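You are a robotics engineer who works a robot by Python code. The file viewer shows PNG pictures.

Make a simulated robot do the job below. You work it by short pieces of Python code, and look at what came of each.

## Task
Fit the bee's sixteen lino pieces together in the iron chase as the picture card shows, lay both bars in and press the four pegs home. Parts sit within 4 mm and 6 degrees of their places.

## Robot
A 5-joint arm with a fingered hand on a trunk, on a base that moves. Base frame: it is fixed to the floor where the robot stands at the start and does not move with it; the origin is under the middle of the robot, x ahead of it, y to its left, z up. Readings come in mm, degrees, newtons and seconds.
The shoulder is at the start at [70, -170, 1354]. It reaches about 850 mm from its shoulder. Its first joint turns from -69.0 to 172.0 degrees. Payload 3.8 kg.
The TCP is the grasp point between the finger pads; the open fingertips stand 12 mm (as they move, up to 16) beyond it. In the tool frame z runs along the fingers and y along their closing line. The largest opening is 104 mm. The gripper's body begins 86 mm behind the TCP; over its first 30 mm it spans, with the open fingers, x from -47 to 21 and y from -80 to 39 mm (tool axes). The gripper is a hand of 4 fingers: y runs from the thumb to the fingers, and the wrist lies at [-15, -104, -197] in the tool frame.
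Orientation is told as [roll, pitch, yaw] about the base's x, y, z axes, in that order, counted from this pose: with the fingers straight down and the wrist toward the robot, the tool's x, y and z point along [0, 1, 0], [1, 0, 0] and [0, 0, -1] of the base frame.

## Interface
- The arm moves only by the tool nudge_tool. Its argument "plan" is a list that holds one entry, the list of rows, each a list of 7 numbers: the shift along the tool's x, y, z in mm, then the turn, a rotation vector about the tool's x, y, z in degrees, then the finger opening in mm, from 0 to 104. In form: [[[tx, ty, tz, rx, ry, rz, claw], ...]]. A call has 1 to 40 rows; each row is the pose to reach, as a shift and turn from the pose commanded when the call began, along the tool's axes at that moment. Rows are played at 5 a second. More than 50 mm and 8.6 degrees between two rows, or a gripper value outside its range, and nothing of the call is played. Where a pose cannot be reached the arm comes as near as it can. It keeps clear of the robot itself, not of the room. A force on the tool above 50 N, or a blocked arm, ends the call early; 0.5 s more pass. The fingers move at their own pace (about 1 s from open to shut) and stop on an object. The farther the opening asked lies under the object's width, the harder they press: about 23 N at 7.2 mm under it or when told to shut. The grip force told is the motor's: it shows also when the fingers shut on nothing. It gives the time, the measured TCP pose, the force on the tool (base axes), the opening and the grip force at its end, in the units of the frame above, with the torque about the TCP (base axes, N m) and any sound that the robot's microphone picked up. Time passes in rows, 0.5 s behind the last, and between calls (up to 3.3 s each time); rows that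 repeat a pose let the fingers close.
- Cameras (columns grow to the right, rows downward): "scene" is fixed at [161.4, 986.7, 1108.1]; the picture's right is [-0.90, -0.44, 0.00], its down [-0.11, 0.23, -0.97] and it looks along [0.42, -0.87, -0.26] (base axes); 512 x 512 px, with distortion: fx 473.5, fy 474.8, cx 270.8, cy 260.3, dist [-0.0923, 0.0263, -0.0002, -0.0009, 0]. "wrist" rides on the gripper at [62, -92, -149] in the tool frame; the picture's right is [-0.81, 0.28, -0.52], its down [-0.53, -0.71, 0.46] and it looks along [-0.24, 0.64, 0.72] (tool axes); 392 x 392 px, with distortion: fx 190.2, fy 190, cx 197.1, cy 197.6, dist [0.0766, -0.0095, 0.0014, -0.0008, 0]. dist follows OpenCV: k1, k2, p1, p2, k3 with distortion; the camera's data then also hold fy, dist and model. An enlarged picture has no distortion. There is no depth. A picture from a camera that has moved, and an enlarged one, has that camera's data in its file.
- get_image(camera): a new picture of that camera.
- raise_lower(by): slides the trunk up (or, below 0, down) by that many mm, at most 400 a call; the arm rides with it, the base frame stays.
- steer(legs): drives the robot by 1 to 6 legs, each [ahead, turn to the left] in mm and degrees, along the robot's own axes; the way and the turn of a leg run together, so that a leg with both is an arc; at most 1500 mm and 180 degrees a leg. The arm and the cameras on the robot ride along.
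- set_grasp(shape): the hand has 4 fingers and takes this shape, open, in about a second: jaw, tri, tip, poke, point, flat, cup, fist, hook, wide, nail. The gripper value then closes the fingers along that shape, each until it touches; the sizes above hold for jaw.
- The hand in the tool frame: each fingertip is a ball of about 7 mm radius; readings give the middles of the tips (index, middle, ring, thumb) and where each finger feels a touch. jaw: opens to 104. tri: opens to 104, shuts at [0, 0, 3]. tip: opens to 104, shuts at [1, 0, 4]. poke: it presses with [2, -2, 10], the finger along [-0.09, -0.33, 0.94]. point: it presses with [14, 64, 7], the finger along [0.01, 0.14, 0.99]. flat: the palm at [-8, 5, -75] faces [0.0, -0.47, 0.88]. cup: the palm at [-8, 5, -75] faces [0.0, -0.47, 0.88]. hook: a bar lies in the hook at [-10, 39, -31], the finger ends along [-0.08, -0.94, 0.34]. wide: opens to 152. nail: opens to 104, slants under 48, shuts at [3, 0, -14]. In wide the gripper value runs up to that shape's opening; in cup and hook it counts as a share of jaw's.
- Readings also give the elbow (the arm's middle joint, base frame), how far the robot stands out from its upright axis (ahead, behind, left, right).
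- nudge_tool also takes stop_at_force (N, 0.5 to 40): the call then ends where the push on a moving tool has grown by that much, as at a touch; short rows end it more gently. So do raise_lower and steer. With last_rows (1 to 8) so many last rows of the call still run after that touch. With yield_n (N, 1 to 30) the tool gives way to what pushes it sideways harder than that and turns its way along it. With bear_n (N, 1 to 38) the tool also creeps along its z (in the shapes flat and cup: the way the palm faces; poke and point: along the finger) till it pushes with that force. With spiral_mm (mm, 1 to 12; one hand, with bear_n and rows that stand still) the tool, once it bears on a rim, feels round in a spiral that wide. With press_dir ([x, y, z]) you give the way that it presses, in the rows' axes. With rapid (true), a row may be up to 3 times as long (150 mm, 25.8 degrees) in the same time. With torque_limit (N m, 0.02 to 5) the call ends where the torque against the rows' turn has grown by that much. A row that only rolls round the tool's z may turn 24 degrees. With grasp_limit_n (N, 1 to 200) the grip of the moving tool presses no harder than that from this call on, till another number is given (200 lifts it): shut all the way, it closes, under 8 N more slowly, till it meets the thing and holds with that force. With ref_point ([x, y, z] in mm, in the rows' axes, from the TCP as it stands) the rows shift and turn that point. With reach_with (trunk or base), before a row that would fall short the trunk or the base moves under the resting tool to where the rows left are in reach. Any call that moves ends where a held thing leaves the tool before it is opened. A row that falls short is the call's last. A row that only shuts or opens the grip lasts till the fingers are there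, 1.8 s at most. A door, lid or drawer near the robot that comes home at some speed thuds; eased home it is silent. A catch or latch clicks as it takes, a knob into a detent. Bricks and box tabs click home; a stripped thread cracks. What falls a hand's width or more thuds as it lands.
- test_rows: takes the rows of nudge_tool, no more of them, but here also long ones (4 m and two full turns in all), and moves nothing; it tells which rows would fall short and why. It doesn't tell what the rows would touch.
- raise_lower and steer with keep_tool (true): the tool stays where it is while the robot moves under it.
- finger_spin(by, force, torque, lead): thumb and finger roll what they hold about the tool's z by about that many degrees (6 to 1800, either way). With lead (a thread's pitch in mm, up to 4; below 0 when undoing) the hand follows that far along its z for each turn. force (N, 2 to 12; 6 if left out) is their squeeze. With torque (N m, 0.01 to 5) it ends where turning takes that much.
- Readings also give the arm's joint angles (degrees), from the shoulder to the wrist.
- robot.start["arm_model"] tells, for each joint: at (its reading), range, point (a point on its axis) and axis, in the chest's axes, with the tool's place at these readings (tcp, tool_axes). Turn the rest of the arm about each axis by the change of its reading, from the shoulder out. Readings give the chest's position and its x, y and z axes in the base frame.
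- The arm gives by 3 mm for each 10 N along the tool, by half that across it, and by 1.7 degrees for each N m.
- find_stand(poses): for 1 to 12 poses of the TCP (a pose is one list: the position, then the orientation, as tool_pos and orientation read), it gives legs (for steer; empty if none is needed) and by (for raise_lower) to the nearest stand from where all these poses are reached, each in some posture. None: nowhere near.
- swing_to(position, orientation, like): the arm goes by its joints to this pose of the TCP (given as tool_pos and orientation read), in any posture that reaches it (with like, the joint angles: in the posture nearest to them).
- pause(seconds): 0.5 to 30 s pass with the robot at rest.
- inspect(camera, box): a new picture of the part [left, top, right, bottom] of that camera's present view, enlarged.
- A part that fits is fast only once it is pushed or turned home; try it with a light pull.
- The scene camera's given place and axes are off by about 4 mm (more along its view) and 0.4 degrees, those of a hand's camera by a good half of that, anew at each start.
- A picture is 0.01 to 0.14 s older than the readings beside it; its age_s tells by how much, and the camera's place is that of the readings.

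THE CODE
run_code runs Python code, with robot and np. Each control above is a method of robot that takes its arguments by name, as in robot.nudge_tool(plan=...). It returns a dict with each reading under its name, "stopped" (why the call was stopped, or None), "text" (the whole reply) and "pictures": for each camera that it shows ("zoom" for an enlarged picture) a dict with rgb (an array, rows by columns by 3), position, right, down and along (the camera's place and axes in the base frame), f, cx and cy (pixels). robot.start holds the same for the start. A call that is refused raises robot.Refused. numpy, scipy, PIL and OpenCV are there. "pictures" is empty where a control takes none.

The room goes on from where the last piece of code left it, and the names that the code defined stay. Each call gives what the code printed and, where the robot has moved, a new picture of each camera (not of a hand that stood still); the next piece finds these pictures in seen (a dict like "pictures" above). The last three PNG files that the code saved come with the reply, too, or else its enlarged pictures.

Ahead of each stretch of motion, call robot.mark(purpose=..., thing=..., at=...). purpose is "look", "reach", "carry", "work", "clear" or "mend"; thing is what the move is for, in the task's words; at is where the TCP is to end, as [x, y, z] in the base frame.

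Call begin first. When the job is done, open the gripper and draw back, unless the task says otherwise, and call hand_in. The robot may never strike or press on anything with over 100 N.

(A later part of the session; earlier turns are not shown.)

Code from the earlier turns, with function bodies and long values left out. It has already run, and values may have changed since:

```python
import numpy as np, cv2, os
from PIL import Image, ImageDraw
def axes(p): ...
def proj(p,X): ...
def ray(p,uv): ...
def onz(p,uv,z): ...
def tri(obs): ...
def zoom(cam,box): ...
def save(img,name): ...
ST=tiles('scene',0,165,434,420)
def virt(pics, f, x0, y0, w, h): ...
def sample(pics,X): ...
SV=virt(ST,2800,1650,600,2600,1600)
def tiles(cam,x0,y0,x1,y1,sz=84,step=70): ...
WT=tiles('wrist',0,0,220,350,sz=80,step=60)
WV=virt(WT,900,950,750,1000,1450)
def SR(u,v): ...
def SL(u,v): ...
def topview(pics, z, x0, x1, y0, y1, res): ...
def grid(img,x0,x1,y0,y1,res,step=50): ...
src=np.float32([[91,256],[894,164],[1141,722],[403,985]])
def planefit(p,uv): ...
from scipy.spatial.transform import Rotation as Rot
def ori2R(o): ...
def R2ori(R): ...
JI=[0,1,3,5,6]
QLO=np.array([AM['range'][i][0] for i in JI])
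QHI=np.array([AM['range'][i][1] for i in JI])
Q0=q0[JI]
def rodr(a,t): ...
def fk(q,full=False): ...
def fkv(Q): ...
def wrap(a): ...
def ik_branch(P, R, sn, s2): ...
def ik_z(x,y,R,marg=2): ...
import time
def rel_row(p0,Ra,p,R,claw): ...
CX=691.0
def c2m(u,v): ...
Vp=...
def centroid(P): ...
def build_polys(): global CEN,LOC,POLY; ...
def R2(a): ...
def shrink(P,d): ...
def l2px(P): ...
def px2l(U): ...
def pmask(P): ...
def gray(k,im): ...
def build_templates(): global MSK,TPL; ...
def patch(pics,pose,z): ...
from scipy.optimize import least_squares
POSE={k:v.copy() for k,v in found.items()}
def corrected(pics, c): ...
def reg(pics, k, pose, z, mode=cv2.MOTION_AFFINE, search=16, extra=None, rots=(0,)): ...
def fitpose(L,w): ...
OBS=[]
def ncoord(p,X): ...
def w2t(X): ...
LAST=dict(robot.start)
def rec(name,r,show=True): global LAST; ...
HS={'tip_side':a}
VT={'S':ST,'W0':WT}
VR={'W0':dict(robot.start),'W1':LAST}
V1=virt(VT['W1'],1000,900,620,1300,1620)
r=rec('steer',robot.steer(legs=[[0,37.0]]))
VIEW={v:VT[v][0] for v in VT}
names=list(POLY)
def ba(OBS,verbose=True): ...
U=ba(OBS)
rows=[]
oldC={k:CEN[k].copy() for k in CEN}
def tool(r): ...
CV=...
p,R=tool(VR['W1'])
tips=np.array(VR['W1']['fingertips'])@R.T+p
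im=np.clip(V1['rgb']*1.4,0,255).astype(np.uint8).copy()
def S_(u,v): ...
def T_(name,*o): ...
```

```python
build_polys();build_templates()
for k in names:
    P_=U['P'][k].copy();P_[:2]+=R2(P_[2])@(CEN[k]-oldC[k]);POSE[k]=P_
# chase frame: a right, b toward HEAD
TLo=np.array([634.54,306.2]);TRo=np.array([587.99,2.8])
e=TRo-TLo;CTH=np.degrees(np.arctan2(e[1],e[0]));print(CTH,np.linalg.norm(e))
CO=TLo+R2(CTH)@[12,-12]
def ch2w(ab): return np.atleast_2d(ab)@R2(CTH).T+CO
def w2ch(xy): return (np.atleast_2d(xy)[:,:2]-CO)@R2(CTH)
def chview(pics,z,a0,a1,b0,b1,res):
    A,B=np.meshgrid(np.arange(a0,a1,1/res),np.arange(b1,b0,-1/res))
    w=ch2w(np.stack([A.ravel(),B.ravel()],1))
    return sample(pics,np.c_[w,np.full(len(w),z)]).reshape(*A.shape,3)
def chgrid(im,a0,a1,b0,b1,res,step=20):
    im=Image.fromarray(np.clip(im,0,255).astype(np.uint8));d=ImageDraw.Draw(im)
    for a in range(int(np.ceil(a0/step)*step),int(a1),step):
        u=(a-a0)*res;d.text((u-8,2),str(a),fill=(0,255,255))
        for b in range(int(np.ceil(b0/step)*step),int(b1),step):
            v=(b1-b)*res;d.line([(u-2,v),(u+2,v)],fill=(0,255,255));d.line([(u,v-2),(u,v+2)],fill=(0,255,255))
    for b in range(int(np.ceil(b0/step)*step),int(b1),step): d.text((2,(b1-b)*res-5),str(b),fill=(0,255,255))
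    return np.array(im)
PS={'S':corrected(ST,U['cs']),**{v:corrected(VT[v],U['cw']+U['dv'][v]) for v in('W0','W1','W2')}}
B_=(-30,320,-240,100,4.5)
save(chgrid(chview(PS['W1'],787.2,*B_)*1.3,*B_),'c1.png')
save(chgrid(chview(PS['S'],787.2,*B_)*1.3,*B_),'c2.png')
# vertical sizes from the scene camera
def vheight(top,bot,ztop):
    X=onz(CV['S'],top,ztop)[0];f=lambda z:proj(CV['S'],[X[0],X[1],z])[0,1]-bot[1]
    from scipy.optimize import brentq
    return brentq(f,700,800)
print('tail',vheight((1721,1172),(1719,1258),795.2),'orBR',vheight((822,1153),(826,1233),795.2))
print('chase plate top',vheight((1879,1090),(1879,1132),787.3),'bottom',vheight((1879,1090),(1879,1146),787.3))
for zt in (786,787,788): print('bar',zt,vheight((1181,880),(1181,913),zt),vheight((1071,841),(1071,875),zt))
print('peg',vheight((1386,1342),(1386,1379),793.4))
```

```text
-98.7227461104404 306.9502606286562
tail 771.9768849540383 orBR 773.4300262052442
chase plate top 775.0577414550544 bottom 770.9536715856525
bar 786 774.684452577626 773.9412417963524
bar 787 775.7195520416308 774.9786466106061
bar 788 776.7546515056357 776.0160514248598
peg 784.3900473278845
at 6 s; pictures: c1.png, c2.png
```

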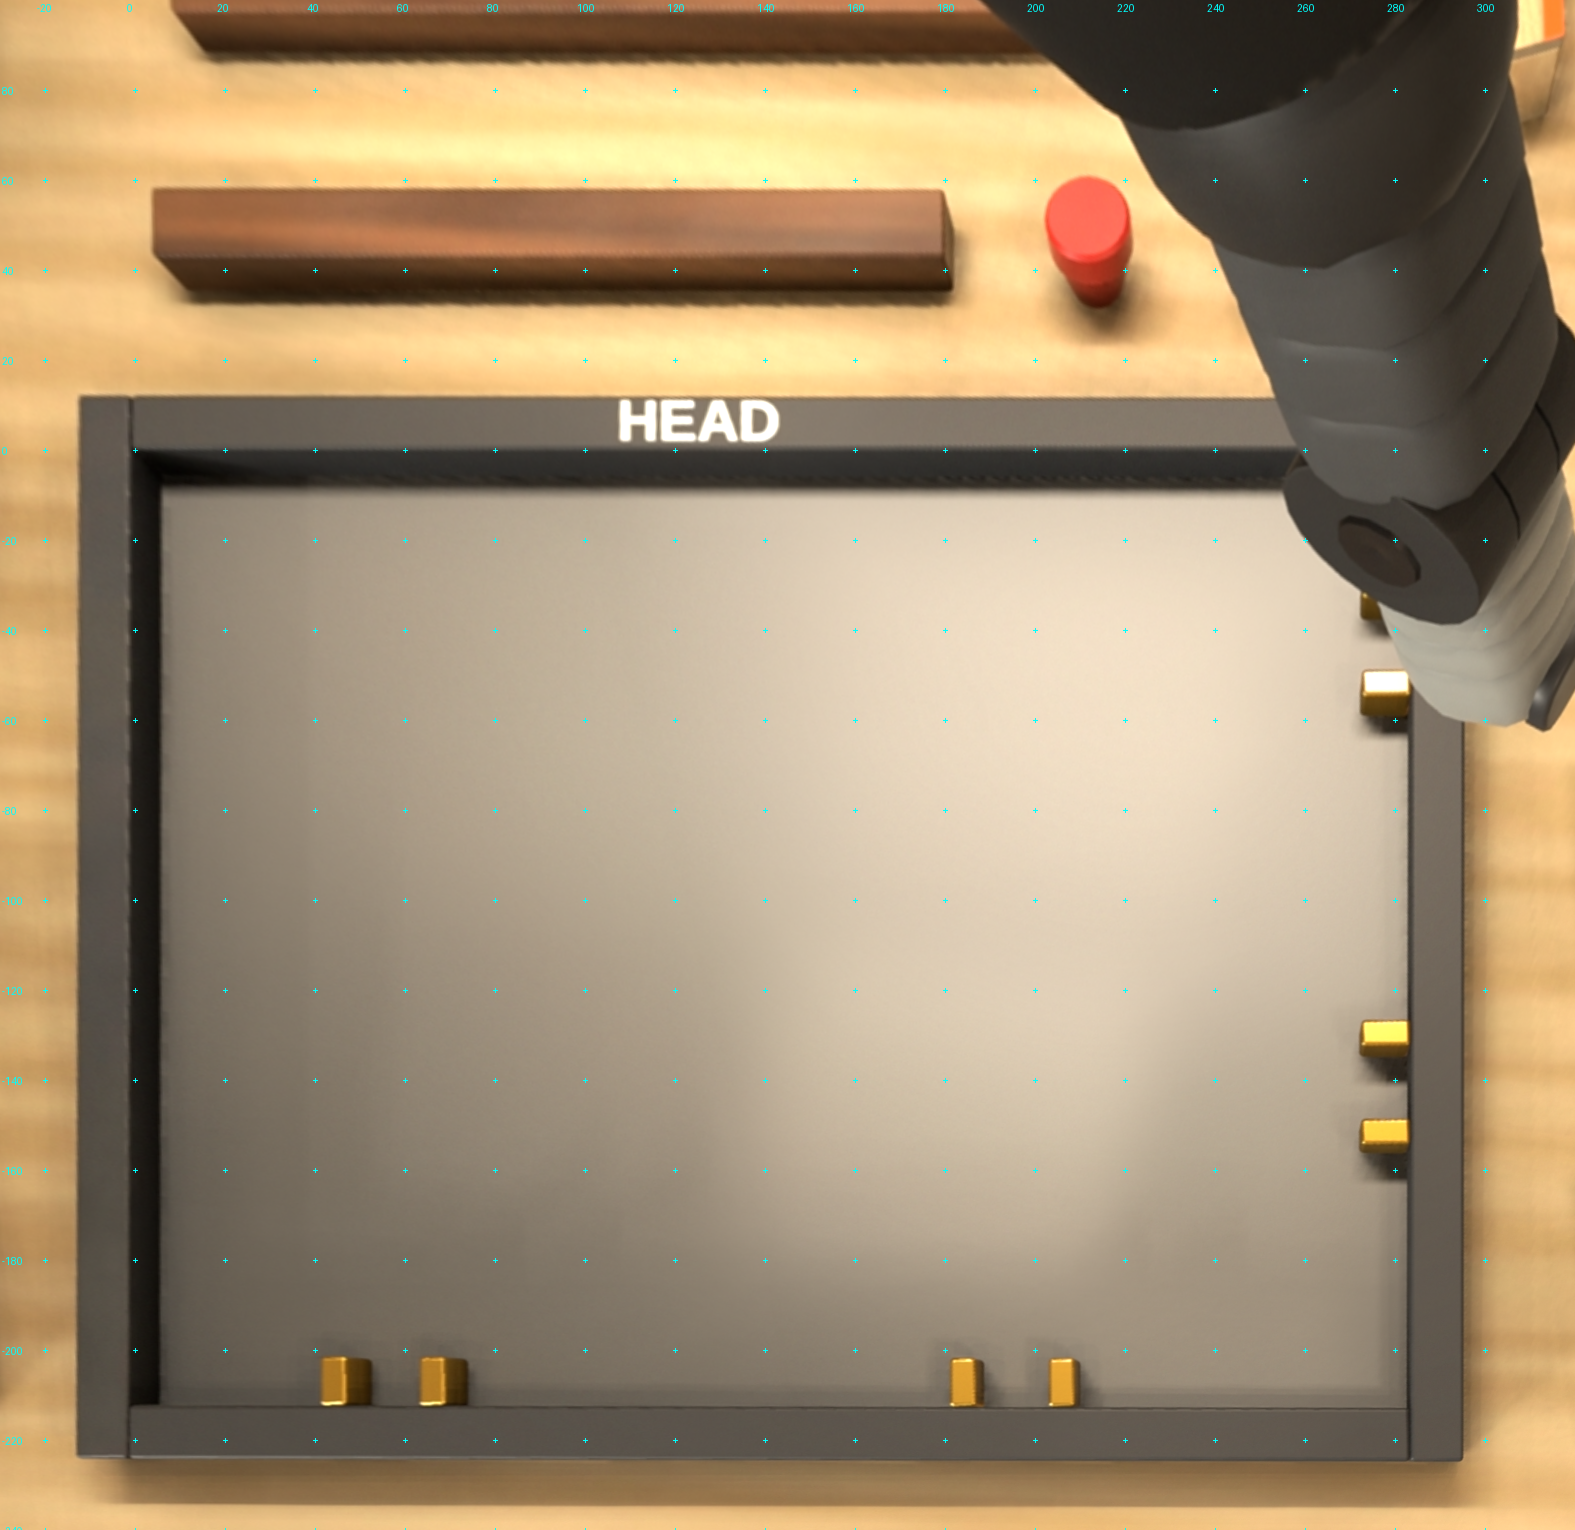

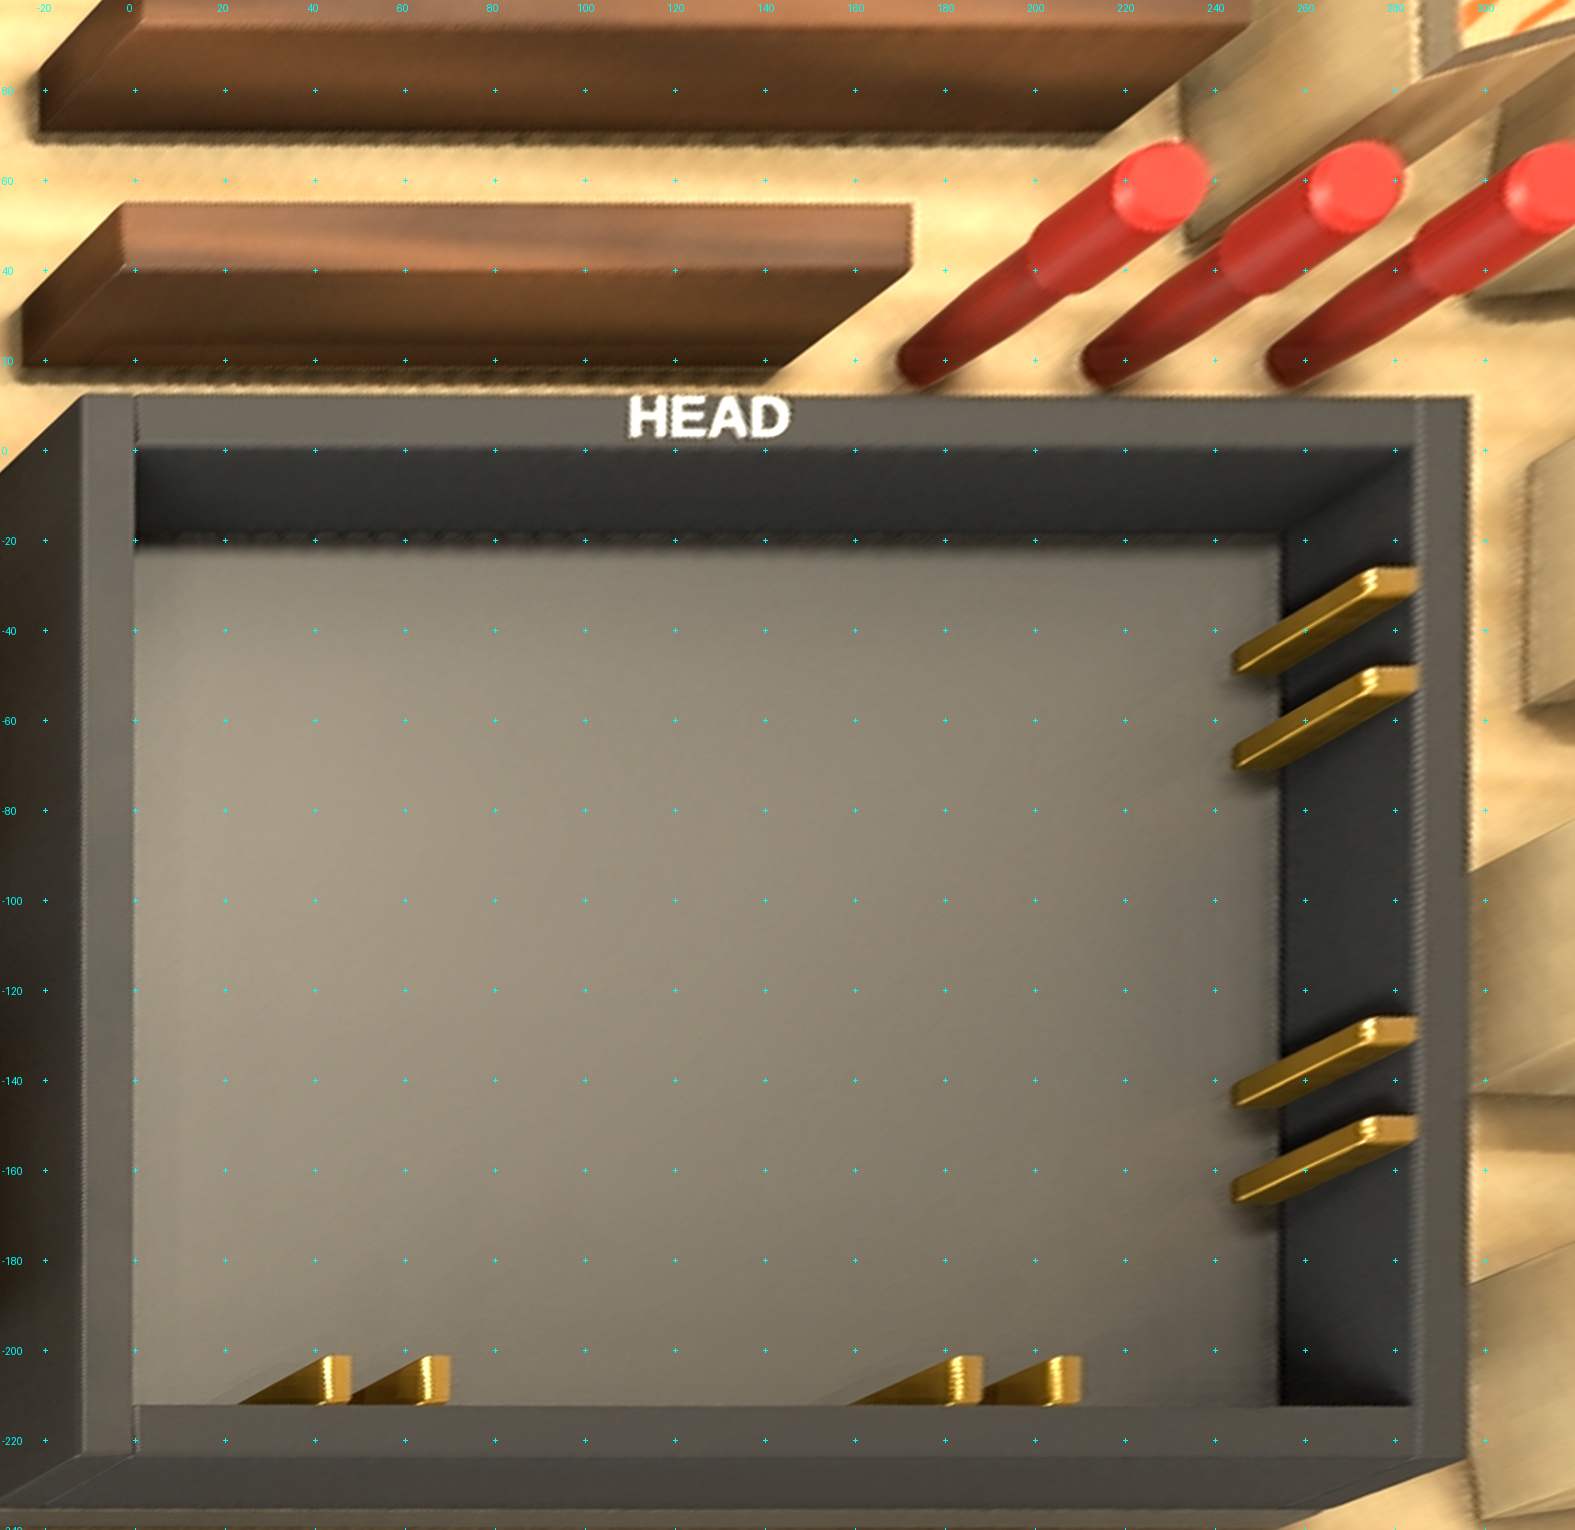

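```python
CO=ch2w([-0.8,0.2])[0]
for k in names:
    ab=w2ch(POSE[k][:2])[0];print(k,ab.round(1),'rot',round(wrap(POSE[k][2]-CTH),1),'target',CEN[k].round(1))
def jac(q):
    p,R,ps,as_=fk(q,True)
    return np.concatenate([np.cross(as_,p-ps)*np.pi/180,as_],1).T,p,R   # mm/deg, deg/deg
def sens(q):
    J,p,R=jac(q);w=np.linalg.svd(J)[0][:,-1]
    return np.r_[-w[:2]/w[2],-(R.T@w[3:])/w[2]]
for ps in (-150,-120,-90,-75,-30,0,30):
    for (x,y) in [(300,-420),(300,-520),(300,-600),(400,-520),(400,-680),(200,-520),(200,-680),(0,-520),(0,-680),(-100,-700)]:
        for z,q in ik_z(x,y,ori2R([0,0,ps])):
            if z<-250: print(ps,x,y,int(z),q.round(),sens(q))
```

```text
redL [-70.   89.2] rot 89.9 target [ 25.4 -21.3]
orTL [294.2 105. ] rot -87.6 target [ 76.7 -22.1]
head [ 477.8 -100. ] rot -89.3 target [126.4 -20.5]
orTR [-70.5  -4.8] rot -92.5 target [176.  -22.1]
redR [ 466.5 -189. ] rot 37.2 target [227.4 -21.3]
boL [-173.8   88.1] rot 85.2 target [ 25.9 -76.7]
biL [-149.4 -104.2] rot -49.1 target [ 77.8 -81.2]
thor [-69.6 -98.6] rot 89.5 target [126.4 -65. ]
abd [371.9  -6.2] rot -91.3 target [ 126.4 -104.7]
biR [373.2 -99.5] rot -95.8 target [174.9 -81.2]
boR [ 371.8 -193.4] rot 93.7 target [226.9 -76.7]
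orBL [476.2  -5.2] rot -172.2 target [  25.9 -146.9]
grL [372.8  87.4] rot 90.3 target [  75.9 -149.6]
tail [ -70.8 -191.3] rot 8.6 target [ 126.4 -150.7]
grR [475.6  87.3] rot -172.1 target [ 176.9 -149.6]
orBR [-173.8   -5.6] rot -6.6 target [ 226.9 -146.9]
-150 300 -420 -626 [   6.   22.   63. -100.  142.] [  1.15   0.94 -15.49   9.81  -6.62]
-150 300 -520 -649 [ 21.  28.  27. -78. 133.] [ 0.91 -0.35 -7.34  0.18 -0.37]
-150 300 -600 -597 [ 31.  36.  12. -72. 123.] [ 0.81 -0.9  -2.98 -3.67  2.11]
-150 400 -520 -501 [  27.   32.   52. -107.  128.] [  2.62  -0.2  -21.43   2.74  -2.44]
-150 200 -520 -711 [ 19.  27.   7. -56. 134.] [ 0.36 -0.64 -0.88 -2.99  1.88]
-120 300 -520 -600 [ -2.  33.  69. -85. 116.] [  0.86   0.67 -13.59   2.08  -1.42]
-120 300 -600 -625 [ 10.  35.  40. -66. 109.] [ 0.85 -0.08 -9.28 -0.73  0.24]
-120 400 -520 -468 [  13.   36.   78. -106.  107.] [  2.16   0.94 -21.41  -1.4    0.66]
-120 400 -680 -450 [ 32.  45.  38. -80.  92.] [  2.34  -1.26 -10.26  -8.73   4.74]
-120 200 -520 -662 [-14.  32.  66. -72. 122.] [  0.42   0.69 -12.11   3.99  -2.61]
-120 0 -520 -680 [-40.  33.  70. -53. 136.] [ -0.28   1.08 -12.91   9.88  -6.44]
-90 300 -420 -468 [ -20.   39.  118. -102.  102.] [  0.54   1.49 -13.71  -0.44   0.5 ]
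-90 300 -520 -582 [-15.  38.  84. -72.  99.] [  0.39   0.88 -13.48   0.03   0.1 ]
-90 300 -600 -637 [ -2.  37.  51. -49.  91.] [  0.47   0.46 -12.49  -1.2    0.86]
-90 400 -520 -515 [  2.  37.  82. -83.  89.] [  1.01   0.95 -14.94  -3.37   2.2 ]
-90 400 -680 -551 [ 30.  41.  19. -43.  71.] [ 1.01 -0.88 -1.43 -3.96  2.17]
-90 200 -520 -597 [-33.  42.  90. -64. 111.] [ -0.09   0.92 -13.51   3.19  -1.9 ]
-90 -100 -700 -609 [-40.  44.  25.   6. 116.] [-0.06 -1.67 10.9  -2.28  1.53]
-75 300 -420 -479 [-26.  42. 118. -89.  95.] [  0.21   1.29 -12.83  -1.1    0.92]
-75 300 -520 -588 [-20.  40.  84. -60.  90.] [  0.09   0.96 -15.01  -0.84   0.81]
-75 300 -600 -659 [ -2.  36.  44. -33.  79.] [  0.25   0.73 -15.63  -2.99   2.29]
-75 400 -520 -553 [ -2.  36.  78. -67.  79.] [  0.63   0.96 -14.59  -4.26   2.94]
-75 200 -520 -564 [-43.  50.  98. -57. 110.] [ -0.71   1.01 -17.17   5.02  -2.95]
-75 0 -680 -649 [-28.  42.  23.   8.  96.] [ 0.03 -1.49  9.49  0.92 -0.6 ]
-75 -100 -700 -594 [-31.  44.   5.  28.  99.] [-0.64 -0.94 -1.1   3.46 -1.94]
-30 300 -420 -767 [ 2. 20. 22.  7. 35.] [ 0.48 -1.66 10.95 14.09 -9.82]
-30 300 -420 -663 [-22.  29.  76. -24.  48.] [ -3.21   5.82 -77.34 -51.64  37.95]
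-30 300 -420 -459 [-52.  75. 121. -49.  99.] [ 1.62  0.68  7.36 -5.24  2.78]
-30 300 -520 -491 [-53.  77. 100. -28. 101.] [ 1.    0.05  4.08 -2.08  1.12]
-30 300 -600 -483 [-54.  81.  85. -12. 105.] [ 0.76 -0.26  2.44 -0.61  0.33]
-30 400 -520 -431 [-63. 108.  99. -27. 133.] [ 0.32 -0.01 -3.05  1.37 -1.03]
-30 400 -680 -383 [-61. 104.  65.   7. 129.] [ 0.65 -0.71 -0.28  2.29 -1.55]
-30 200 -520 -634 [-38.  44.  73.  -9.  65.] [ 1.48 -1.22 20.39  7.12 -5.42]
-30 200 -680 -512 [-50.  69.  61.  11.  93.] [ 0.6  -0.8   4.46  1.49 -0.86]
-30 0 -520 -713 [-24.  30.  11.  42.  49.] [-0.33 -0.6  -1.81  2.59 -1.23]
-30 0 -680 -565 [-42.  51.  25.  42.  73.] [-0.22 -1.21  1.68  4.74 -2.59]
0 300 -420 -487 [-53.  74. 109. -19.  74.] [ 0.86  0.29  3.26 -0.26 -0.06]
0 300 -520 -493 [-53.  78.  89.   1.  78.] [ 0.71 -0.15  2.15  1.02 -0.65]
0 300 -600 -468 [-53.  82.  73.  17.  82.] [ 0.67 -0.5   1.43  2.09 -1.17]
0 400 -520 -419 [-53.  97.  90.  -0.  97.] [ 0.77 -0.13 -0.09  0.8  -0.51]
0 400 -680 -322 [-53. 101.  52.  38. 101.] [ 1.09 -1.36  0.4   5.19 -2.95]
0 200 -520 -559 [-53.  62.  81.   9.  62.] [ 0.57 -0.28  3.26  2.56 -1.67]
0 200 -680 -463 [-53.  75.  50.  40.  75.] [ 0.41 -1.04  1.03  4.15 -2.23]
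0 0 -520 -621 [-53.  43.  52.  38.  43.] [ 0.03 -0.54  1.51  4.91 -3.09]
0 0 -680 -479 [-53.  60.  24.  66.  60.] [-0.35 -1.51 -1.75  6.06 -3.11]
0 -100 -700 -333 [ 127.  119.   11. -101. -119.] [-2.04 -4.04 -8.92 14.15 -6.81]
30 300 -420 -475 [-58.  86. 101.   7.  61.] [ 0.6   0.1   0.48  1.17 -0.66]
30 300 -520 -464 [-58.  87.  80.  27.  63.] [ 0.6  -0.33 -0.36  2.37 -1.23]
30 300 -600 -421 [-57.  90.  63.  45.  65.] [ 0.66 -0.78 -1.23  3.73 -1.88]
30 400 -520 -389 [-53. 101.  79.  29.  77.] [ 0.92 -0.4  -1.07  2.8  -1.44]
30 200 -520 -512 [-62.  75.  77.  31.  50.] [ 0.38 -0.33 -0.22  2.59 -1.43]
30 200 -680 -384 [-59.  84.  39.  69.  59.] [ 0.4  -1.63 -2.99  6.03 -2.98]
30 0 -680 -382 [-64.  69.  20.  89.  43.] [-0.57 -2.42 -7.04  7.06 -3.28]
at 6 s; pictures: none, as the robot has not moved
```

```python
TY=CTH+90      # table frame yaw: X' toward HEAD, Y' to the left
def t2w(XY): return np.atleast_2d(XY)@R2(TY).T
ZB=772.2;ZF=775.3;ZW=787.3;PH=23.0
def normals(P):
    out=[]
    for i in range(len(P)):
        e=P[(i+1)%len(P)]-P[i];n=np.array([-e[1],e[0]])/np.linalg.norm(e)
        if n@(P[i]-P.mean(0))<0:n=-n
        out.append((n,n@P[i]))
    return out   # top,right,bottom,left
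def graspdef(k,ax,shift=0.0,ri=7.3,rt=8.0):
    N=normals(LOC[k]*0.995);fi,ft=(0,2) if ax=='V' else (3,1)
    d=N[fi][0]-N[ft][0];d/=np.linalg.norm(d);o=np.array([-d[1],d[0]])*shift
    si=(N[fi][1]+ri-N[fi][0]@o)/(N[fi][0]@d);st=-(N[ft][1]+rt-N[ft][0]@o)/(-N[ft][0]@d)
    return dict(g=np.degrees(np.arctan2(d[1],d[0]))%360,c=o+d*((si-ri)+(st+rt))/2,w=si-st-ri-rt,pi=o+d*si,pt=o+d*st)
AXS=dict(redL='V',orTL='H',head='H',orTR='H',redR='V',boL='V',biL='H',thor='V',abd='H',biR='H',boR='V',orBL='H',grL='V',tail='H',grR='H',orBR='H')
def sdist(P,x):
    N=normals(P);m=max(n@x-d for n,d in N)
    if m<=0:return m
    return min(np.linalg.norm(x-(P[i]+np.clip((x-P[i])@(P[(i+1)%len(P)]-P[i])/np.sum((P[(i+1)%len(P)]-P[i])**2),0,1)*(P[(i+1)%len(P)]-P[i]))) for i in range(len(P)))
def rect(a0,a1,b0,b1): return np.array([[a0,b1],[a1,b1],[a1,b0],[a0,b0]],float)
def wpoly(k,pose=None):
    p=POSE[k] if pose is None else pose
    return LOC[k]*0.995@R2(p[2]).T+p[:2]
PEGS={'peg1':np.array([634.97,79.24]),'peg2':np.array([628.83,37.02]),'peg3':np.array([622.1,-5.15]),'peg4':np.array([452.2,512.88])}
OTH={'chase':ch2w(rect(-12,296.4,-224.4,12)),'barS':ch2w(rect(3,178,44,59)),'barL':ch2w(rect(7,255,98,113)),**{k:v+9.5*np.array([[np.cos(t),np.sin(t)] for t in np.arange(8)*np.pi/4]) for k,v in PEGS.items()}}
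def base2chest(P,yaw,bx,by,hd):
    xy=(np.array(P[:2])-[bx,by])@R2(hd);return xy[0],xy[1],wrap(yaw-hd)
def stand_w(s,hd=90,X=0): b=t2w([X,s])[0];return b[0],b[1],hd+TY
def feas(P,yaw,s,hd=90,X=0,marg=6):
    x,y,ps=base2chest(P,yaw,*stand_w(s,hd,X))
    return [(z,q) for z,q in ik_z(x,y,ori2R([0,0,ps]),marg) if -655<z<-300 and q[4]>0]
def pickpose(k,G): p=POSE[k];return p[:2]+R2(p[2])@G['c'],wrap(p[2]+G['g'])
def rng(P,yaw,hd=90):
    o=[(s,feas(P,yaw,s,hd)) for s in range(-550,551,50)]
    return ' '.join('%d:%d'%(s,-f[0][0]) for s,f in o if f)
left=list(names)
for k in names:
    G=graspdef(k,AXS[k]);p=POSE[k];left.remove(k)
    obs={**OTH,**{j:wpoly(j) for j in left}}
    cl=[min((round(sdist(P,p[:2]+R2(p[2])@G[f])-9,1),j) for j,P in obs.items()) for f in('pi','pt')]
    P,yw=pickpose(k,G)
    print(k,AXS[k],'g',round(G['g'],1),'w',round(G['w'],1),'clear',[(float(a),b) for a,b in cl],'phi',round(yw-TY))
    print('   pick ',rng(P,yw) or ('hd55: '+rng(P,yw,55)))
    off=np.array([0,-20]) if AXS[k]=='V' else np.array([20,0])
    if k in('redL','redR'):off=off*0
    print('   place',rng(ch2w(CEN[k]+G['c']+off)[0],CTH+G['g']))
```

```text
redL V g 88.0 w 41.2 clear [(28.7, 'boL'), (41.0, 'barL')] phi 88
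   pick  50:345 100:390 150:427 200:459 250:485 300:504 350:516 400:521 450:516 500:499 550:462
   place -100:447 -50:521 0:568 50:599 100:618 150:626 200:622 250:602
orTL H g 191.7 w 51.7 clear [(30.6, 'barL'), (8.2, 'peg3')] phi 14
   pick  -450:353 -400:476 50:637
   place -200:311 -150:365 -100:410 -50:449 0:482 50:511 100:535 150:553 200:566 250:573 300:573
head H g 180.0 w 47.5 clear [(21.4, 'orBL'), (16.4, 'redR')] phi 1
   pick  -500:444 -450:496 -400:527 -350:543 -300:547 -250:536
   place -250:334 -200:379 -150:420 -100:458 -50:494 0:526 50:554 100:576 150:593 200:603 250:605 300:598 350:581 400:550
orTR H g 168.3 w 51.7 clear [(43.6, 'chase'), (32.0, 'thor')] phi -14
   pick  0:403 50:508 100:568 150:609 200:638 400:653 450:622
   place -350:316 -300:355 -250:391 -200:426 -150:463 -100:502 -50:540 0:575 50:605 100:626 150:638 200:641 250:633 300:612
redR V g 92.0 w 41.2 clear [(35.0, 'boR'), (63.6, 'boR')] phi 39
   pick  -550:422 -500:456 -450:470 -400:469
   place -350:327 -300:469 -250:533 -200:574 -150:601 -100:616 -50:620 0:610
boL V g 85.2 w 71.0 clear [(61.6, 'orBR'), (46.1, 'orBR')] phi 80
   pick  100:309 150:359 200:401 250:438 300:470 350:498 400:520 450:535 500:542 550:539
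   place -50:429 0:490 50:528 100:550 150:559 200:556 250:537
biL H g 174.3 w 51.5 clear [(28.8, 'orBR'), (33.8, 'thor')] phi 35
   pick  -50:392 0:479 50:528 100:556 150:570 200:568
   place -250:321 -200:359 -150:394 -100:429 -50:466 0:506 50:546 100:583 150:614 200:637 250:652 400:641 450:614
thor V g 90.0 w 39.2 clear [(60.4, 'tail'), (21.8, 'chase')] phi 90
   pick  -50:339 0:377 50:414 100:451 150:490 200:528 250:564 300:595 350:619 400:636 450:646 500:647 550:640
   place -200:370 -150:463 -100:512 -50:543 0:560 50:564 100:555
abd H g 180.0 w 52.3 clear [(27.8, 'grL'), (24.9, 'biR')] phi -1
   pick  -450:455 -400:529 -350:576 -300:607 -250:627 -200:636 -150:634 -100:616
   place -300:310 -250:352 -200:389 -150:426 -100:463 -50:502 0:540 50:575 100:604 150:626 200:641 250:648 300:647 350:637 400:617 450:582
biR H g 185.7 w 51.5 clear [(67.9, 'chase'), (24.7, 'boR')] phi 0
   pick  -400:435 -350:491 -300:524 -250:543 -200:549 -150:541
   place -300:341 -250:385 -200:425 -150:462 -100:498 -50:531 0:560 50:584 100:602 150:614 200:619 250:617 300:606 350:586 400:552
boR V g 94.8 w 71.0 clear [(24.5, 'chase'), (109.9, 'chase')] phi 98
   pick  -500:312 -450:351 -400:385 -350:420 -300:458 -250:498 -200:537 -150:571 -100:598 -50:618
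   place -300:378 -250:460 -200:504 -150:531 -100:544 -50:543 0:526
orBL H g 182.8 w 52.0 clear [(54.7, 'grR'), (53.6, 'grR')] phi -79
   pick  -450:526
   place -200:307 -150:347 -100:382 -50:417 0:454 50:494 100:534 150:571 200:602 250:626 300:642 350:651 400:653 450:646 500:630 550:603
grL V g 84.9 w 58.8 clear [(39.6, 'peg3'), (33.1, 'grR')] phi 85
   pick  -400:347 -350:391 -300:429 -250:461 -200:488 -150:509 -100:523 -50:530 0:527 50:513 100:480
   place 50:454 100:469 150:470
tail H g 180.0 w 51.8 clear [(65.9, 'peg4'), (16.2, 'chase')] phi 99
   pick  -50:318 0:356 50:391 100:427 150:465 200:505 250:542 300:575 350:601
   place -300:314 -250:350 -200:382 -150:416 -100:452 -50:494 0:538 50:578 100:612 150:637 400:642 450:612
grR H g 174.2 w 47.2 clear [(194.2, 'peg3'), (133.0, 'peg3')] phi -88
   pick  hd55: -100:520 -50:583 0:614 50:622
   place -350:331 -300:359 -250:385 -200:414 -150:450 -100:495 -50:546 0:595 50:635
orBR H g 177.2 w 52.0 clear [(182.1, 'peg4'), (119.5, 'chase')] phi 81
   pick  50:327 100:369 150:407 200:444 250:481 300:518 350:551 400:580 450:602 500:617 550:622
   place -400:322 -350:354 -300:384 -250:416 -200:453 -150:496 -100:542 -50:585 0:621 50:648 300:649 350:615
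at 6 s; pictures: none, as the robot has not moved
```

```python
Pc=planefit(CV['S'],src);nC=np.cross(Pc[1]-Pc[0],Pc[3]-Pc[0]);nC/=np.linalg.norm(nC)
cf=onz(CV['S'],[[381,1053]],762)[0]
if nC[0]>0:nC=-nC
print('card normal',w2t(nC),'foot',w2t(cf))
QC=Q0.astype(float).copy();CLAW=104.0
def Tm(p,R): T=np.eye(4);T[:3,:3]=R;T[:3,3]=p;return T
def Rz(a): return Rot.from_euler('z',a,degrees=True).as_matrix()
def trunk_h(r=None): r=r or LAST;return 1354.0+(134.0-r['trunk travel left (down, up)'][1])
def chest_read(r=None):
    r=r or LAST;A=np.array(r['chest axes']);hd=np.degrees(np.arctan2(A[0,1],A[0,0]))
    return Tm(np.r_[r['chest position'][:2],trunk_h(r)],Rz(hd))
def qread(r=None): r=r or LAST;return np.array(r['joint angles'])[JI]
def Tw(q,C): return C@Tm(*fk(q))
def solve_level(C,P,R,near=None,marg=3):
    # exact orientation; returns q and the trunk shift that is needed
    Rc=C[:3,:3].T@R;out=[]
    pc=C[:3,:3].T@(np.array(P,float)-C[:3,3]);up=C[2,:3]
    for z,q in ik_z(pc[0],pc[1],Rc,marg):
        if q[4]>0 and -680<z<-250: out.append(q)
    if not out: return None
    q=min(out,key=lambda q:np.abs(q-near).sum()) if near is not None else out[0]
    def f(x):
        T=Tw(x[:5],C);return np.r_[T[:3,3]+[0,0,x[5]]-P,Rot.from_matrix(R.T@T[:3,:3]).as_rotvec(degrees=True)*5]
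    s=least_squares(f,np.r_[q,P[2]-Tw(q,C)[2,3]])
    return s.x[:5],s.x[5]
def solve_pt(C,q,pt,P,R,w=(1,1,1),extra=None):
    # tool point pt to P exactly, orientation as near to R as the arm allows
    def f(x):
        T=Tw(x,C);r=np.r_[(T[:3,:3]@pt+T[:3,3]-P)*30,Rot.from_matrix(R.T@T[:3,:3]).as_rotvec(degrees=True)*np.array(w)]
        return r if extra is None else np.r_[r,extra(T)]
    return least_squares(f,np.clip(q,QLO+1.1,QHI-1.1),bounds=(QLO+1,QHI-1)).x
def hand_spheres(w):
    h=w/2
    return np.array([[1,h+7,4,7.3],[0,-h-8,3,8.3],[1,h+8,-12,8.5],[0,-h-8,-18,9.5],[-10,33,-29,9],[-10,5,-25,8],[-27,30,-33,9],[-27,3,-30,8],[0,-h*0.7-14,-50,12],[-12,-50,-95,40],[-12,20,-75,35],[-15,-80,-160,45],[62,-92,-149,25],[-15,-104,-197,55]],float)
def clearance(T,w,held=None):
    S=hand_spheres(w);c=S[:,:3]@T[:3,:3].T+T[:3,3];r=S[:,3]
    if held is not None: c=np.r_[c,held@T[:3,:3].T+T[:3,3]];r=np.r_[r,np.zeros(len(held))]
    return (c[:,2]-r).min(),((c-cf)@nC-r).min()
def retime(qs,vl=44.,va=7.8,ease=True,nmin=2):
    qs=np.array(qs);u=np.linspace(0,1,len(qs))
    from scipy.interpolate import PchipInterpolator
    qd=PchipInterpolator(u,qs)(np.linspace(0,1,200));p,R,_=fkv(qd)
    d=np.maximum(np.maximum(np.linalg.norm(np.diff(p,axis=0),axis=1)/vl,(Rot.from_matrix(R[:-1]).inv()*Rot.from_matrix(R[1:])).magnitude()*180/np.pi/va),np.abs(np.diff(qd,axis=0)).max(1)/9)
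    s=np.r_[0,np.cumsum(d+1e-9)];L=s[-1]
    n=max(nmin,int(np.ceil(L+2.0))) if ease and L>1 else max(nmin,int(np.ceil(L)))
    v=np.minimum(1,np.minimum((np.arange(n)+1)/3,(n-np.arange(n))/3)) if ease else np.ones(n)
    t=np.cumsum(v)/v.sum()*L
    return np.stack([np.interp(t,s,qd[:,i]) for i in range(5)],1)
def free_path(qa,qb,C,lift=0,n=12):
    Ta,Tb=Tw(qa,C),Tw(qb,C);u=np.linspace(0,1,n+1)[1:-1]
    pr=Ta[:3,3]+u[:,None]*(Tb[:3,3]-Ta[:3,3]);pr[:,2]+=lift*np.sin(np.pi*u)**0.7
    def f(x):
        Q=np.r_[[qa],x.reshape(-1,5),[qb]];p,R,_=fkv(Q[1:-1]);p=p@C[:3,:3].T+C[:3,3];R=C[:3,:3]@R
        return np.r_[np.diff(Q,axis=0).ravel(),np.diff(Q,2,axis=0).ravel()*2,((p-pr)*[.1,.1,.3]).ravel(),R[:,:2,2].ravel()*57*0.15]
    x0=(qa+u[:,None]*(qb-qa)).ravel()
    lo,hi=np.tile(QLO+2,n-1),np.tile(QHI-2,n-1)
    s=least_squares(f,np.clip(x0,lo+.1,hi-.1),bounds=(lo,hi))
    return np.r_[[qa],s.x.reshape(-1,5),[qb]]
def mkrows(qs,claws):
    pa,Ra=fk(QC);claws=np.broadcast_to(claws,len(qs))
    return [rel_row(pa,Ra,*fk(q),float(c)) for q,c in zip(qs,claws)]
def report(qs,C,w,held=None):
    cl=np.array([clearance(Tw(q,C),w,held) for q in qs]);p,R,ps=fkv(qs);el=w2t(ps[:,2]@C[:3,:3].T+C[:3,3])
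    print('rows',len(qs),'lowest',cl[:,0].round().tolist(),'card',cl[:,1].min().round(),'tilt',np.degrees(np.arccos(-R[:,2,2].clip(-1,1))).max().round(),'elbow X,z max',el[:,0].max().round(),el[:,2].max().round())
def play(name,qs,claws,test=True,**kw):
    global QC,CLAW
    rows=mkrows(qs,claws)
    if test:
        t=robot.test_rows(plan=[rows])
        if 'every row is in reach' not in t['text']: raise Exception(t['text'])
    r=rec(name,robot.nudge_tool(plan=[rows],**kw));CLAW=rows[-1][6]
    QC=np.array(qs[-1],float)
    dq=qread()-QC
    if r['stopped'] or np.abs(dq).max()>0.5: print('  dq',dq)
    if r['stopped']: QC=qread()
    return r
def trunk(by,**kw):
    h=trunk_h();r=rec('trunk %.1f'%by,robot.raise_lower(by=float(by),**kw));return r
for v in VR:
    r=VR[v];C=chest_read(r);print(v,Tw(qread(r),C)[:3,3]-r['tool_pos'],Tw(Q0,C)[:3,3]-r['tool_pos'],(Tw(Q0,C)@[62,-92,-149,1])[:3]-VT[v][0]['position'])
k='redL';G=graspdef(k,'V');P,yw=pickpose(k,G)
for s in (150,175,200):
    b=stand_w(s);C=Tm([b[0],b[1],1354],Rz(b[2]))
    q,dh=solve_level(C,np.r_[P,793],ori2R([0,0,yw]));print(s,q,dh,sens(q))
    report(retime(free_path(QC,q,C)),C,60)
    q2,dh=solve_level(C,np.r_[ch2w(CEN[k])[0],797],ori2R([0,0,CTH+G['g']]));print('   ',q2,dh,sens(q2))
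```

```text
card normal [[-0.86 -0.02  0.5 ]] foot [[746.75 583.13 762.  ]]
W0 [ 0.03 -1.09 -0.4 ] [-0.1 -1.1 -0.5] [ 0.23  0.76 -0.81]
W1 [-0.46 -0.27 -0.72] [-0.6   0.11 -0.6 ] [ 0.98 -1.11  0.09]
W2 [ 0.15 -0.66  0.93] [-0.07 -0.44  1.3 ] [-0.7  -0.71  0.79]
150 [-52.94  86.28  61.45  27.3   87.95] -133.22607354088828 [ 0.69 -0.83  1.1   3.05 -1.67]
rows 13 lowest [1012.0, 1003.0, 989.0, 977.0, 966.0, 956.0, 947.0, 939.0, 932.0, 925.0, 920.0, 916.0, 915.0] card 144.0 tilt 5.0 elbow X,z max 509.0 1473.0
    [-24.98  39.38  77.27 -58.69 107.11] 68.57499659102832 [  0.05   0.83 -13.83   2.44  -1.44]
175 [-52.86  82.84  60.75  27.99  84.52] -116.74006988087052 [ 0.63 -0.83  1.28  3.09 -1.68]
rows 14 lowest [1012.0, 1002.0, 988.0, 974.0, 961.0, 950.0, 941.0, 932.0, 924.0, 917.0, 910.0, 904.0, 900.0, 898.0] card 136.0 tilt 6.0 elbow X,z max 509.0 1473.0
    [-29.42  40.43  79.25 -57.26 110.15] 68.26321766322454 [ -0.07   0.87 -14.1    3.34  -2.02]
200 [-52.79  79.56  59.64  29.09  81.23] -101.71138901827467 [ 0.57 -0.83  1.42  3.18 -1.73]
rows 14 lowest [1012.0, 1000.0, 984.0, 969.0, 954.0, 942.0, 931.0, 921.0, 912.0, 904.0, 897.0, 890.0, 886.0, 883.0] card 128.0 tilt 7.0 elbow X,z max 509.0 1473.0
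    [-34.24  41.83  81.67 -56.05 113.61] 64.71325994439664 [ -0.21   0.91 -14.45   4.43  -2.71]
at 6 s; pictures: none, as the robot has not moved
```

```python
def base_t(r=None):
    C=chest_read(r);return np.r_[w2t(C[:3,3])[0,:2],wrap(np.degrees(np.arctan2(C[1,0],C[0,0]))-TY)]
def drive(s,Xgoal=0):
    X,Y,hd=base_t();d=s-Y
    # a gentle arc that keeps the robot side-on and on its line
    want=90+np.clip(np.degrees((X-Xgoal)/600)*np.sign(d),-2,2)
    r=rec('steer',robot.steer(legs=[[float(d),float(want-hd)]]));print('  base',base_t());return r
robot.mark(purpose='reach',thing='red top-left lino piece',at=[float(P[0]),float(P[1]),793])
drive(170)
C=chest_read()
q,dh=solve_level(C,np.r_[P,793],ori2R([0,0,yw]))
qs=retime(free_path(QC,q,C));report(qs,C,60)
r=play('to redL',qs,58);print(r['text']);print(q,dh)
```

```text
steer t 7.5 stop None pos [345.4, 531.7, 1026.4] ori [0.0, 0.2, 81.4] F [0.1, -0.1, 0.3] w 104.0 ff 0.0
  base [  3.52 170.91  90.1 ]
rows 13 lowest [1012.0, 1001.0, 985.0, 970.0, 957.0, 946.0, 935.0, 926.0, 918.0, 911.0, 904.0, 900.0, 898.0] card 135.0 tilt 6.0 elbow X,z max 512.0 1472.0
to redL t 8.8 stop None pos [440.5, 537.8, 983.4] ori [4.7, 1.6, 81.2] F [0.4, -0.1, -0.3] w 45.8 ff 0.1
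  dq [  0.16  33.08  55.61 -50.19  34.33]
t: 8.8
tool_pos: [440.5, 537.8, 983.4]
orientation: [4.7, 1.6, 81.2]
wrist_force: [0.4, -0.1, -0.3]
torque: [-0.04, 0.0, 0.0]
gripper_width: 45.8
finger_force: 0.1
shape: tip
fingertips: [[1.2, 28.5, 3.4], [-9.1, -4.2, -48.8], [-24.5, -7.4, -57.6], [1.4, -30.1, 2.9]]
joint angles: [-52.7, 116.1, 0.0, 117.2, 0.0, -23.1, 119.1]
elbow: [528.7, 299.5, 1421.3]
out of reach, approached as far as the arm can: row 4 (row 4: the arm can't take that pose from this posture; short by 11.0 mm and 0.0 degrees)
joints allow a turn about the tool's z of: [0.0, 0.0]
trunk travel left (down, up): [-806.0, 134.0]
robot x, y, heading: [27.8, 163.9, 81.3]
stands out: [483.0, 272.0, 309.0, 552.0]
chest position: [29.1, 165.7, 1354.1]
chest axes: [[0.1501, 0.9887, 0.0002], [-0.9887, 0.1501, 0.0004], [0.0004, -0.0002, 1.0]]
[-52.86  83.02  61.59  27.09  84.77] -116.0007903836246
at 9 s; pictures: scene, wrist
```

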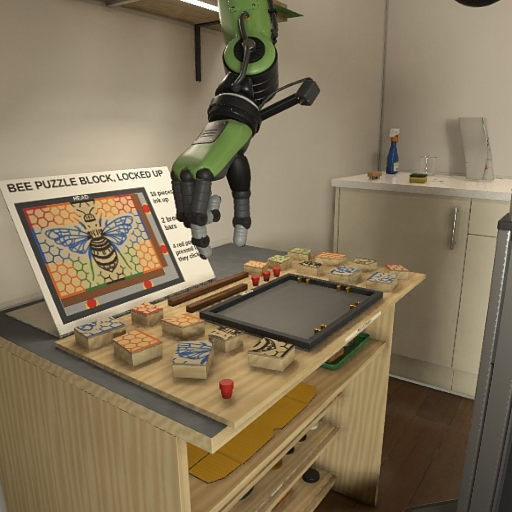

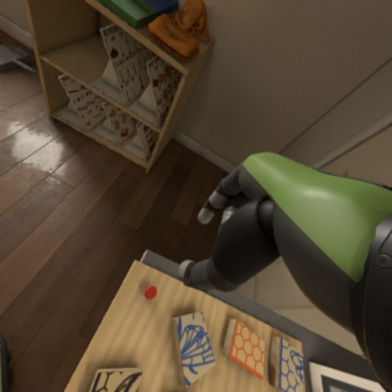

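```python
print(qs[:6]);print(qread())
for q_ in qs[:5]:
    T=Tw(q_,C);print(T[:3,3],R2ori(T[:3,:3]))
T=Tw(qread(),C);print('fk(read)',T[:3,3],R2ori(T[:3,:3]))
def offman(p,R,q):
    def f(x):
        pp,RR=fk(x);return np.r_[pp-p,Rot.from_matrix(R.T@RR).as_rotvec(degrees=True)*3]
    s=least_squares(f,q);return s.fun[:3],s.fun[3:]/3
Q=np.r_[[Q0],qs]
for i in range(6):
    pa,Ra=fk(Q[i]);pb,Rb=fk(Q[i+1]);Rm=Ra@Rot.from_rotvec(Rot.from_matrix(Ra.T@Rb).as_rotvec()/2).as_matrix()
    print(i+1,np.linalg.norm(pb-pa).round(1),*offman((pa+pb)/2,Rm,Q[i]))
QC=qread()
t=robot.test_rows(plan=[[[0,0,0,0,0,0,58]]]);print(t['text'])
f=np.array(t['fingertips at the last pose, as now bent (base frame)']);print(np.linalg.norm(f[0]-f[3]))
```

```text
[[-52.94 133.91 135.28 -44.63 134.35]
 [-52.79 128.8  130.51 -38.66 130.11]
 [-52.6  121.43 123.02 -29.69 123.88]
 [-52.49 114.73 115.1  -20.93 118.  ]
 [-52.49 109.22 107.48 -13.1  112.91]
 [-52.58 104.59 100.2   -6.06 108.39]]
[-52.7 116.1 117.2 -23.1 119.1]
[ 355.04  535.52 1023.13] [ 0.63  0.39 81.3 ]
[ 375.86  540.45 1012.58] [ 1.92  0.97 81.21]
[411.3  544.18 997.03] [ 3.7   1.4  81.15]
[451.88 542.86 982.06] [ 4.94  1.35 81.09]
[493.05 535.86 968.89] [ 5.47  1.08 80.96]
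fk(read) [440.76 541.51 983.99] [ 4.69  1.6  81.24]
1 11.5 [ 0.  0. -0.] [-0.  0. -0.]
2 23.9 [ 0.    0.01 -0.02] [-0.01  0.   -0.  ]
3 38.9 [ 0.05  0.07 -0.12] [-0.05  0.01 -0.01]
4 43.3 [ 0.14  0.12 -0.26] [-0.08  0.01 -0.01]
5 43.8 [ 0.24  0.12 -0.36] [-0.08  0.01 -0.02]
6 43.8 [ 0.3   0.07 -0.4 ] [-0.05  0.02 -0.02]
every row is in reach
fingertips at the last pose, as now bent (base frame): [[447.0, 571.0, 983.0], [454.0, 534.0, 1035.0], [470.0, 528.0, 1041.0], [436.0, 505.0, 985.0]]
66.94027188471824
at 9 s; pictures: scene, wrist
```

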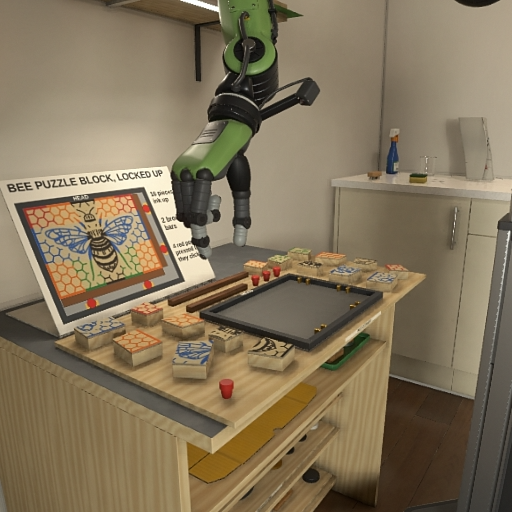

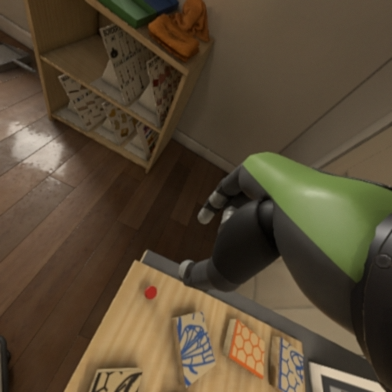

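```python
import re
def nrm(q):
    J,p,R=jac(q);w=np.linalg.svd(J)[0][:,-1];return w/np.linalg.norm(w[:3])*np.sign(w[2])
def probe(qs,off,ramp=True):
    pa,Ra=fk(QC);rows=[]
    for i,q_ in enumerate(qs):
        p,R=fk(q_);rows.append(rel_row(pa,Ra,p+nrm(q_)[:3]*off,R,58))
    t=robot.test_rows(plan=[rows])['text'].split('\n')[0]
    return t
C=chest_read()
qs=retime(free_path(QC,q,C))
print(nrm(QC),nrm(q))
t0=time.time()
for off in (-6,-4,-3,-2,-1.5,-1,-.5,0,.5,1,1.5,2,3,4,6):
    print(off,probe(qs,off)[:170])
print(time.time()-t0)
```

```text
[-0.47 -0.34  0.81 -0.26  2.08 -0.2 ] [-0.44  0.56  0.7  -2.13 -0.82 -1.14]
-6 would fall short: row 1, 2, 3, 4, 8, 9, 10, 11 (row 1: the arm can't take that pose from this posture; short by 7.0 mm and 0.0 degrees; no clear posture reaches the last 
-4 would fall short: row 3 (row 3: the arm can't take that pose from this posture; short by 10.0 mm and 0.0 degrees; another posture of the arm reaches the last pose; with r
-3 every row is in reach
-2 every row is in reach
-1.5 every row is in reach
-1 would fall short: row 5, 6, 7, 8, 9, 10, 11 (row 5: the arm can't take that pose from this posture; short by 32.0 mm and 0.0 degrees; no clear posture reaches the last po
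-0.5 would fall short: row 5, 6, 7, 8, 9, 10, 11 (row 5: the arm can't take that pose from this posture; short by 42.0 mm and 0.0 degrees; no clear posture reaches the last po
0 would fall short: row 4, 5, 6, 7, 8, 9, 10, 11 (row 4: the arm can't take that pose from this posture; short by 21.0 mm and 0.0 degrees; no clear posture reaches the last
0.5 would fall short: row 2, 4, 5, 6, 7, 8, 9, 10, 11 (row 2: the arm can't take that pose from this posture; short by 17.0 mm and 0.0 degrees; no clear posture reaches the l
1 would fall short: row 2, 4, 5, 6, 7, 8, 9, 10, 11 (row 2: the arm can't take that pose from this posture; short by 26.0 mm and 1.0 degrees; no clear posture reaches the l
1.5 would fall short: row 1, 2, 4, 5, 6, 7, 8, 9, 10, 11 (row 1: the arm can't take that pose from this posture; short by 7.0 mm and 0.0 degrees; no clear posture reaches the
2 would fall short: row 1, 2, 3, 4, 5, 6, 7, 8, 9, 10, 11 (row 1: the arm can't take that pose from this posture; short by 8.0 mm and 0.0 degrees; no clear posture reaches 
3 would fall short: row 1, 2, 3, 4, 5, 6, 7, 8, 9, 10, 11 (row 1: the arm can't take that pose from this posture; short by 7.0 mm and 0.0 degrees; no clear posture reaches 
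4 would fall short: row 1, 2, 3, 4, 5, 6, 7, 8, 9, 10, 11 (row 1: the arm can't take that pose from this posture; short by 8.0 mm and 0.0 degrees; no clear posture reaches 
6 would fall short: row 1, 2, 3, 4, 5, 6, 7, 8, 9, 10, 11 (row 1: the arm can't take that pose from this posture; short by 12.0 mm and 0.0 degrees; no clear posture reaches
9.08239459991455
at 9 s; pictures: scene, wrist
```

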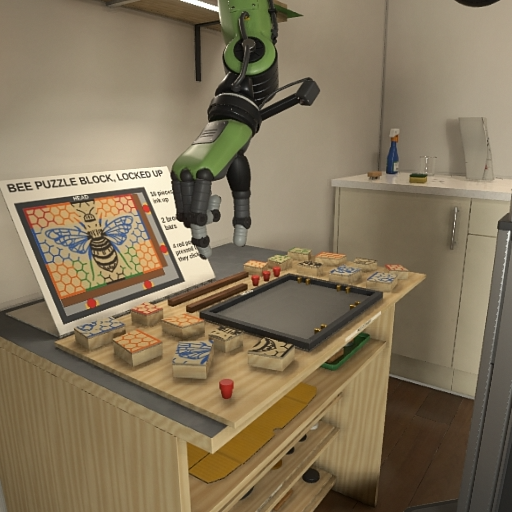

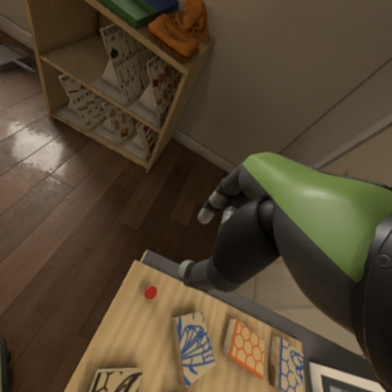

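```python
def shortrows(rows):
    t=robot.test_rows(plan=[rows])['text'].split('\n')[0]
    if 'every row' in t: return set(),t
    m=re.match(r'would fall short: row ([0-9, ]+)',t)
    return {int(v) for v in m.group(1).replace(' ','').split(',') if v},t
def rows_off(qs,offs,claws):
    pa,Ra=fk(QC);claws=np.broadcast_to(claws,len(qs));offs=np.broadcast_to(offs,len(qs));out=[]
    for q_,o,c in zip(qs,offs,claws):
        p,R=fk(q_);out.append(rel_row(pa,Ra,p+nrm(q_)[:3]*o,R,float(c)))
    return out
def band(pre,preoff,q,offs):
    sg=1 if q[4]<100 else -1
    qs=[q+[0,0,0,0,sg*7*((i+1)%2)] for i in range(len(offs))]
    rows=rows_off(list(pre)+qs,np.r_[preoff,offs],CLAW)
    bad,t=shortrows(rows);n=len(pre)
    return [i for i in bad if i<=n],''.join('x' if i+n+1 in bad else '.' for i in range(len(offs))),t
offs=np.arange(-2.4,2.0,0.15);print(offs[0],band([QC],[-2.4],QC,offs)[:2])
offs=np.arange(-2.4,-7,-0.15);print(offs[0],band([QC],[-2.4],QC,offs))
for n in (4,7,len(qs)):
    offs=np.arange(-2.4,2.0,0.2);print(n,band(qs[:n],[-2.4]*n,qs[n-1],offs)[:2])
    offs=np.arange(-2.4,-7,-0.2);print(n,band(qs[:n],[-2.4]*n,qs[n-1],offs)[:2])
```

```text
-2.4 ([], '...........xxxxxxxxxxxxxxxxxxx')
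-2.4 ([], '...............................', 'every row is in reach')
4 ([], '........xxxxxxxxxxxxxx')
4 ([], '.......................')
7 ([], '........x.xxxxxxxxxxxx')
7 ([], '.......................')
11 ([], '...........xx.xxxxxxxx')
11 ([], '.....................x.')
at 9 s; pictures: scene, wrist
```

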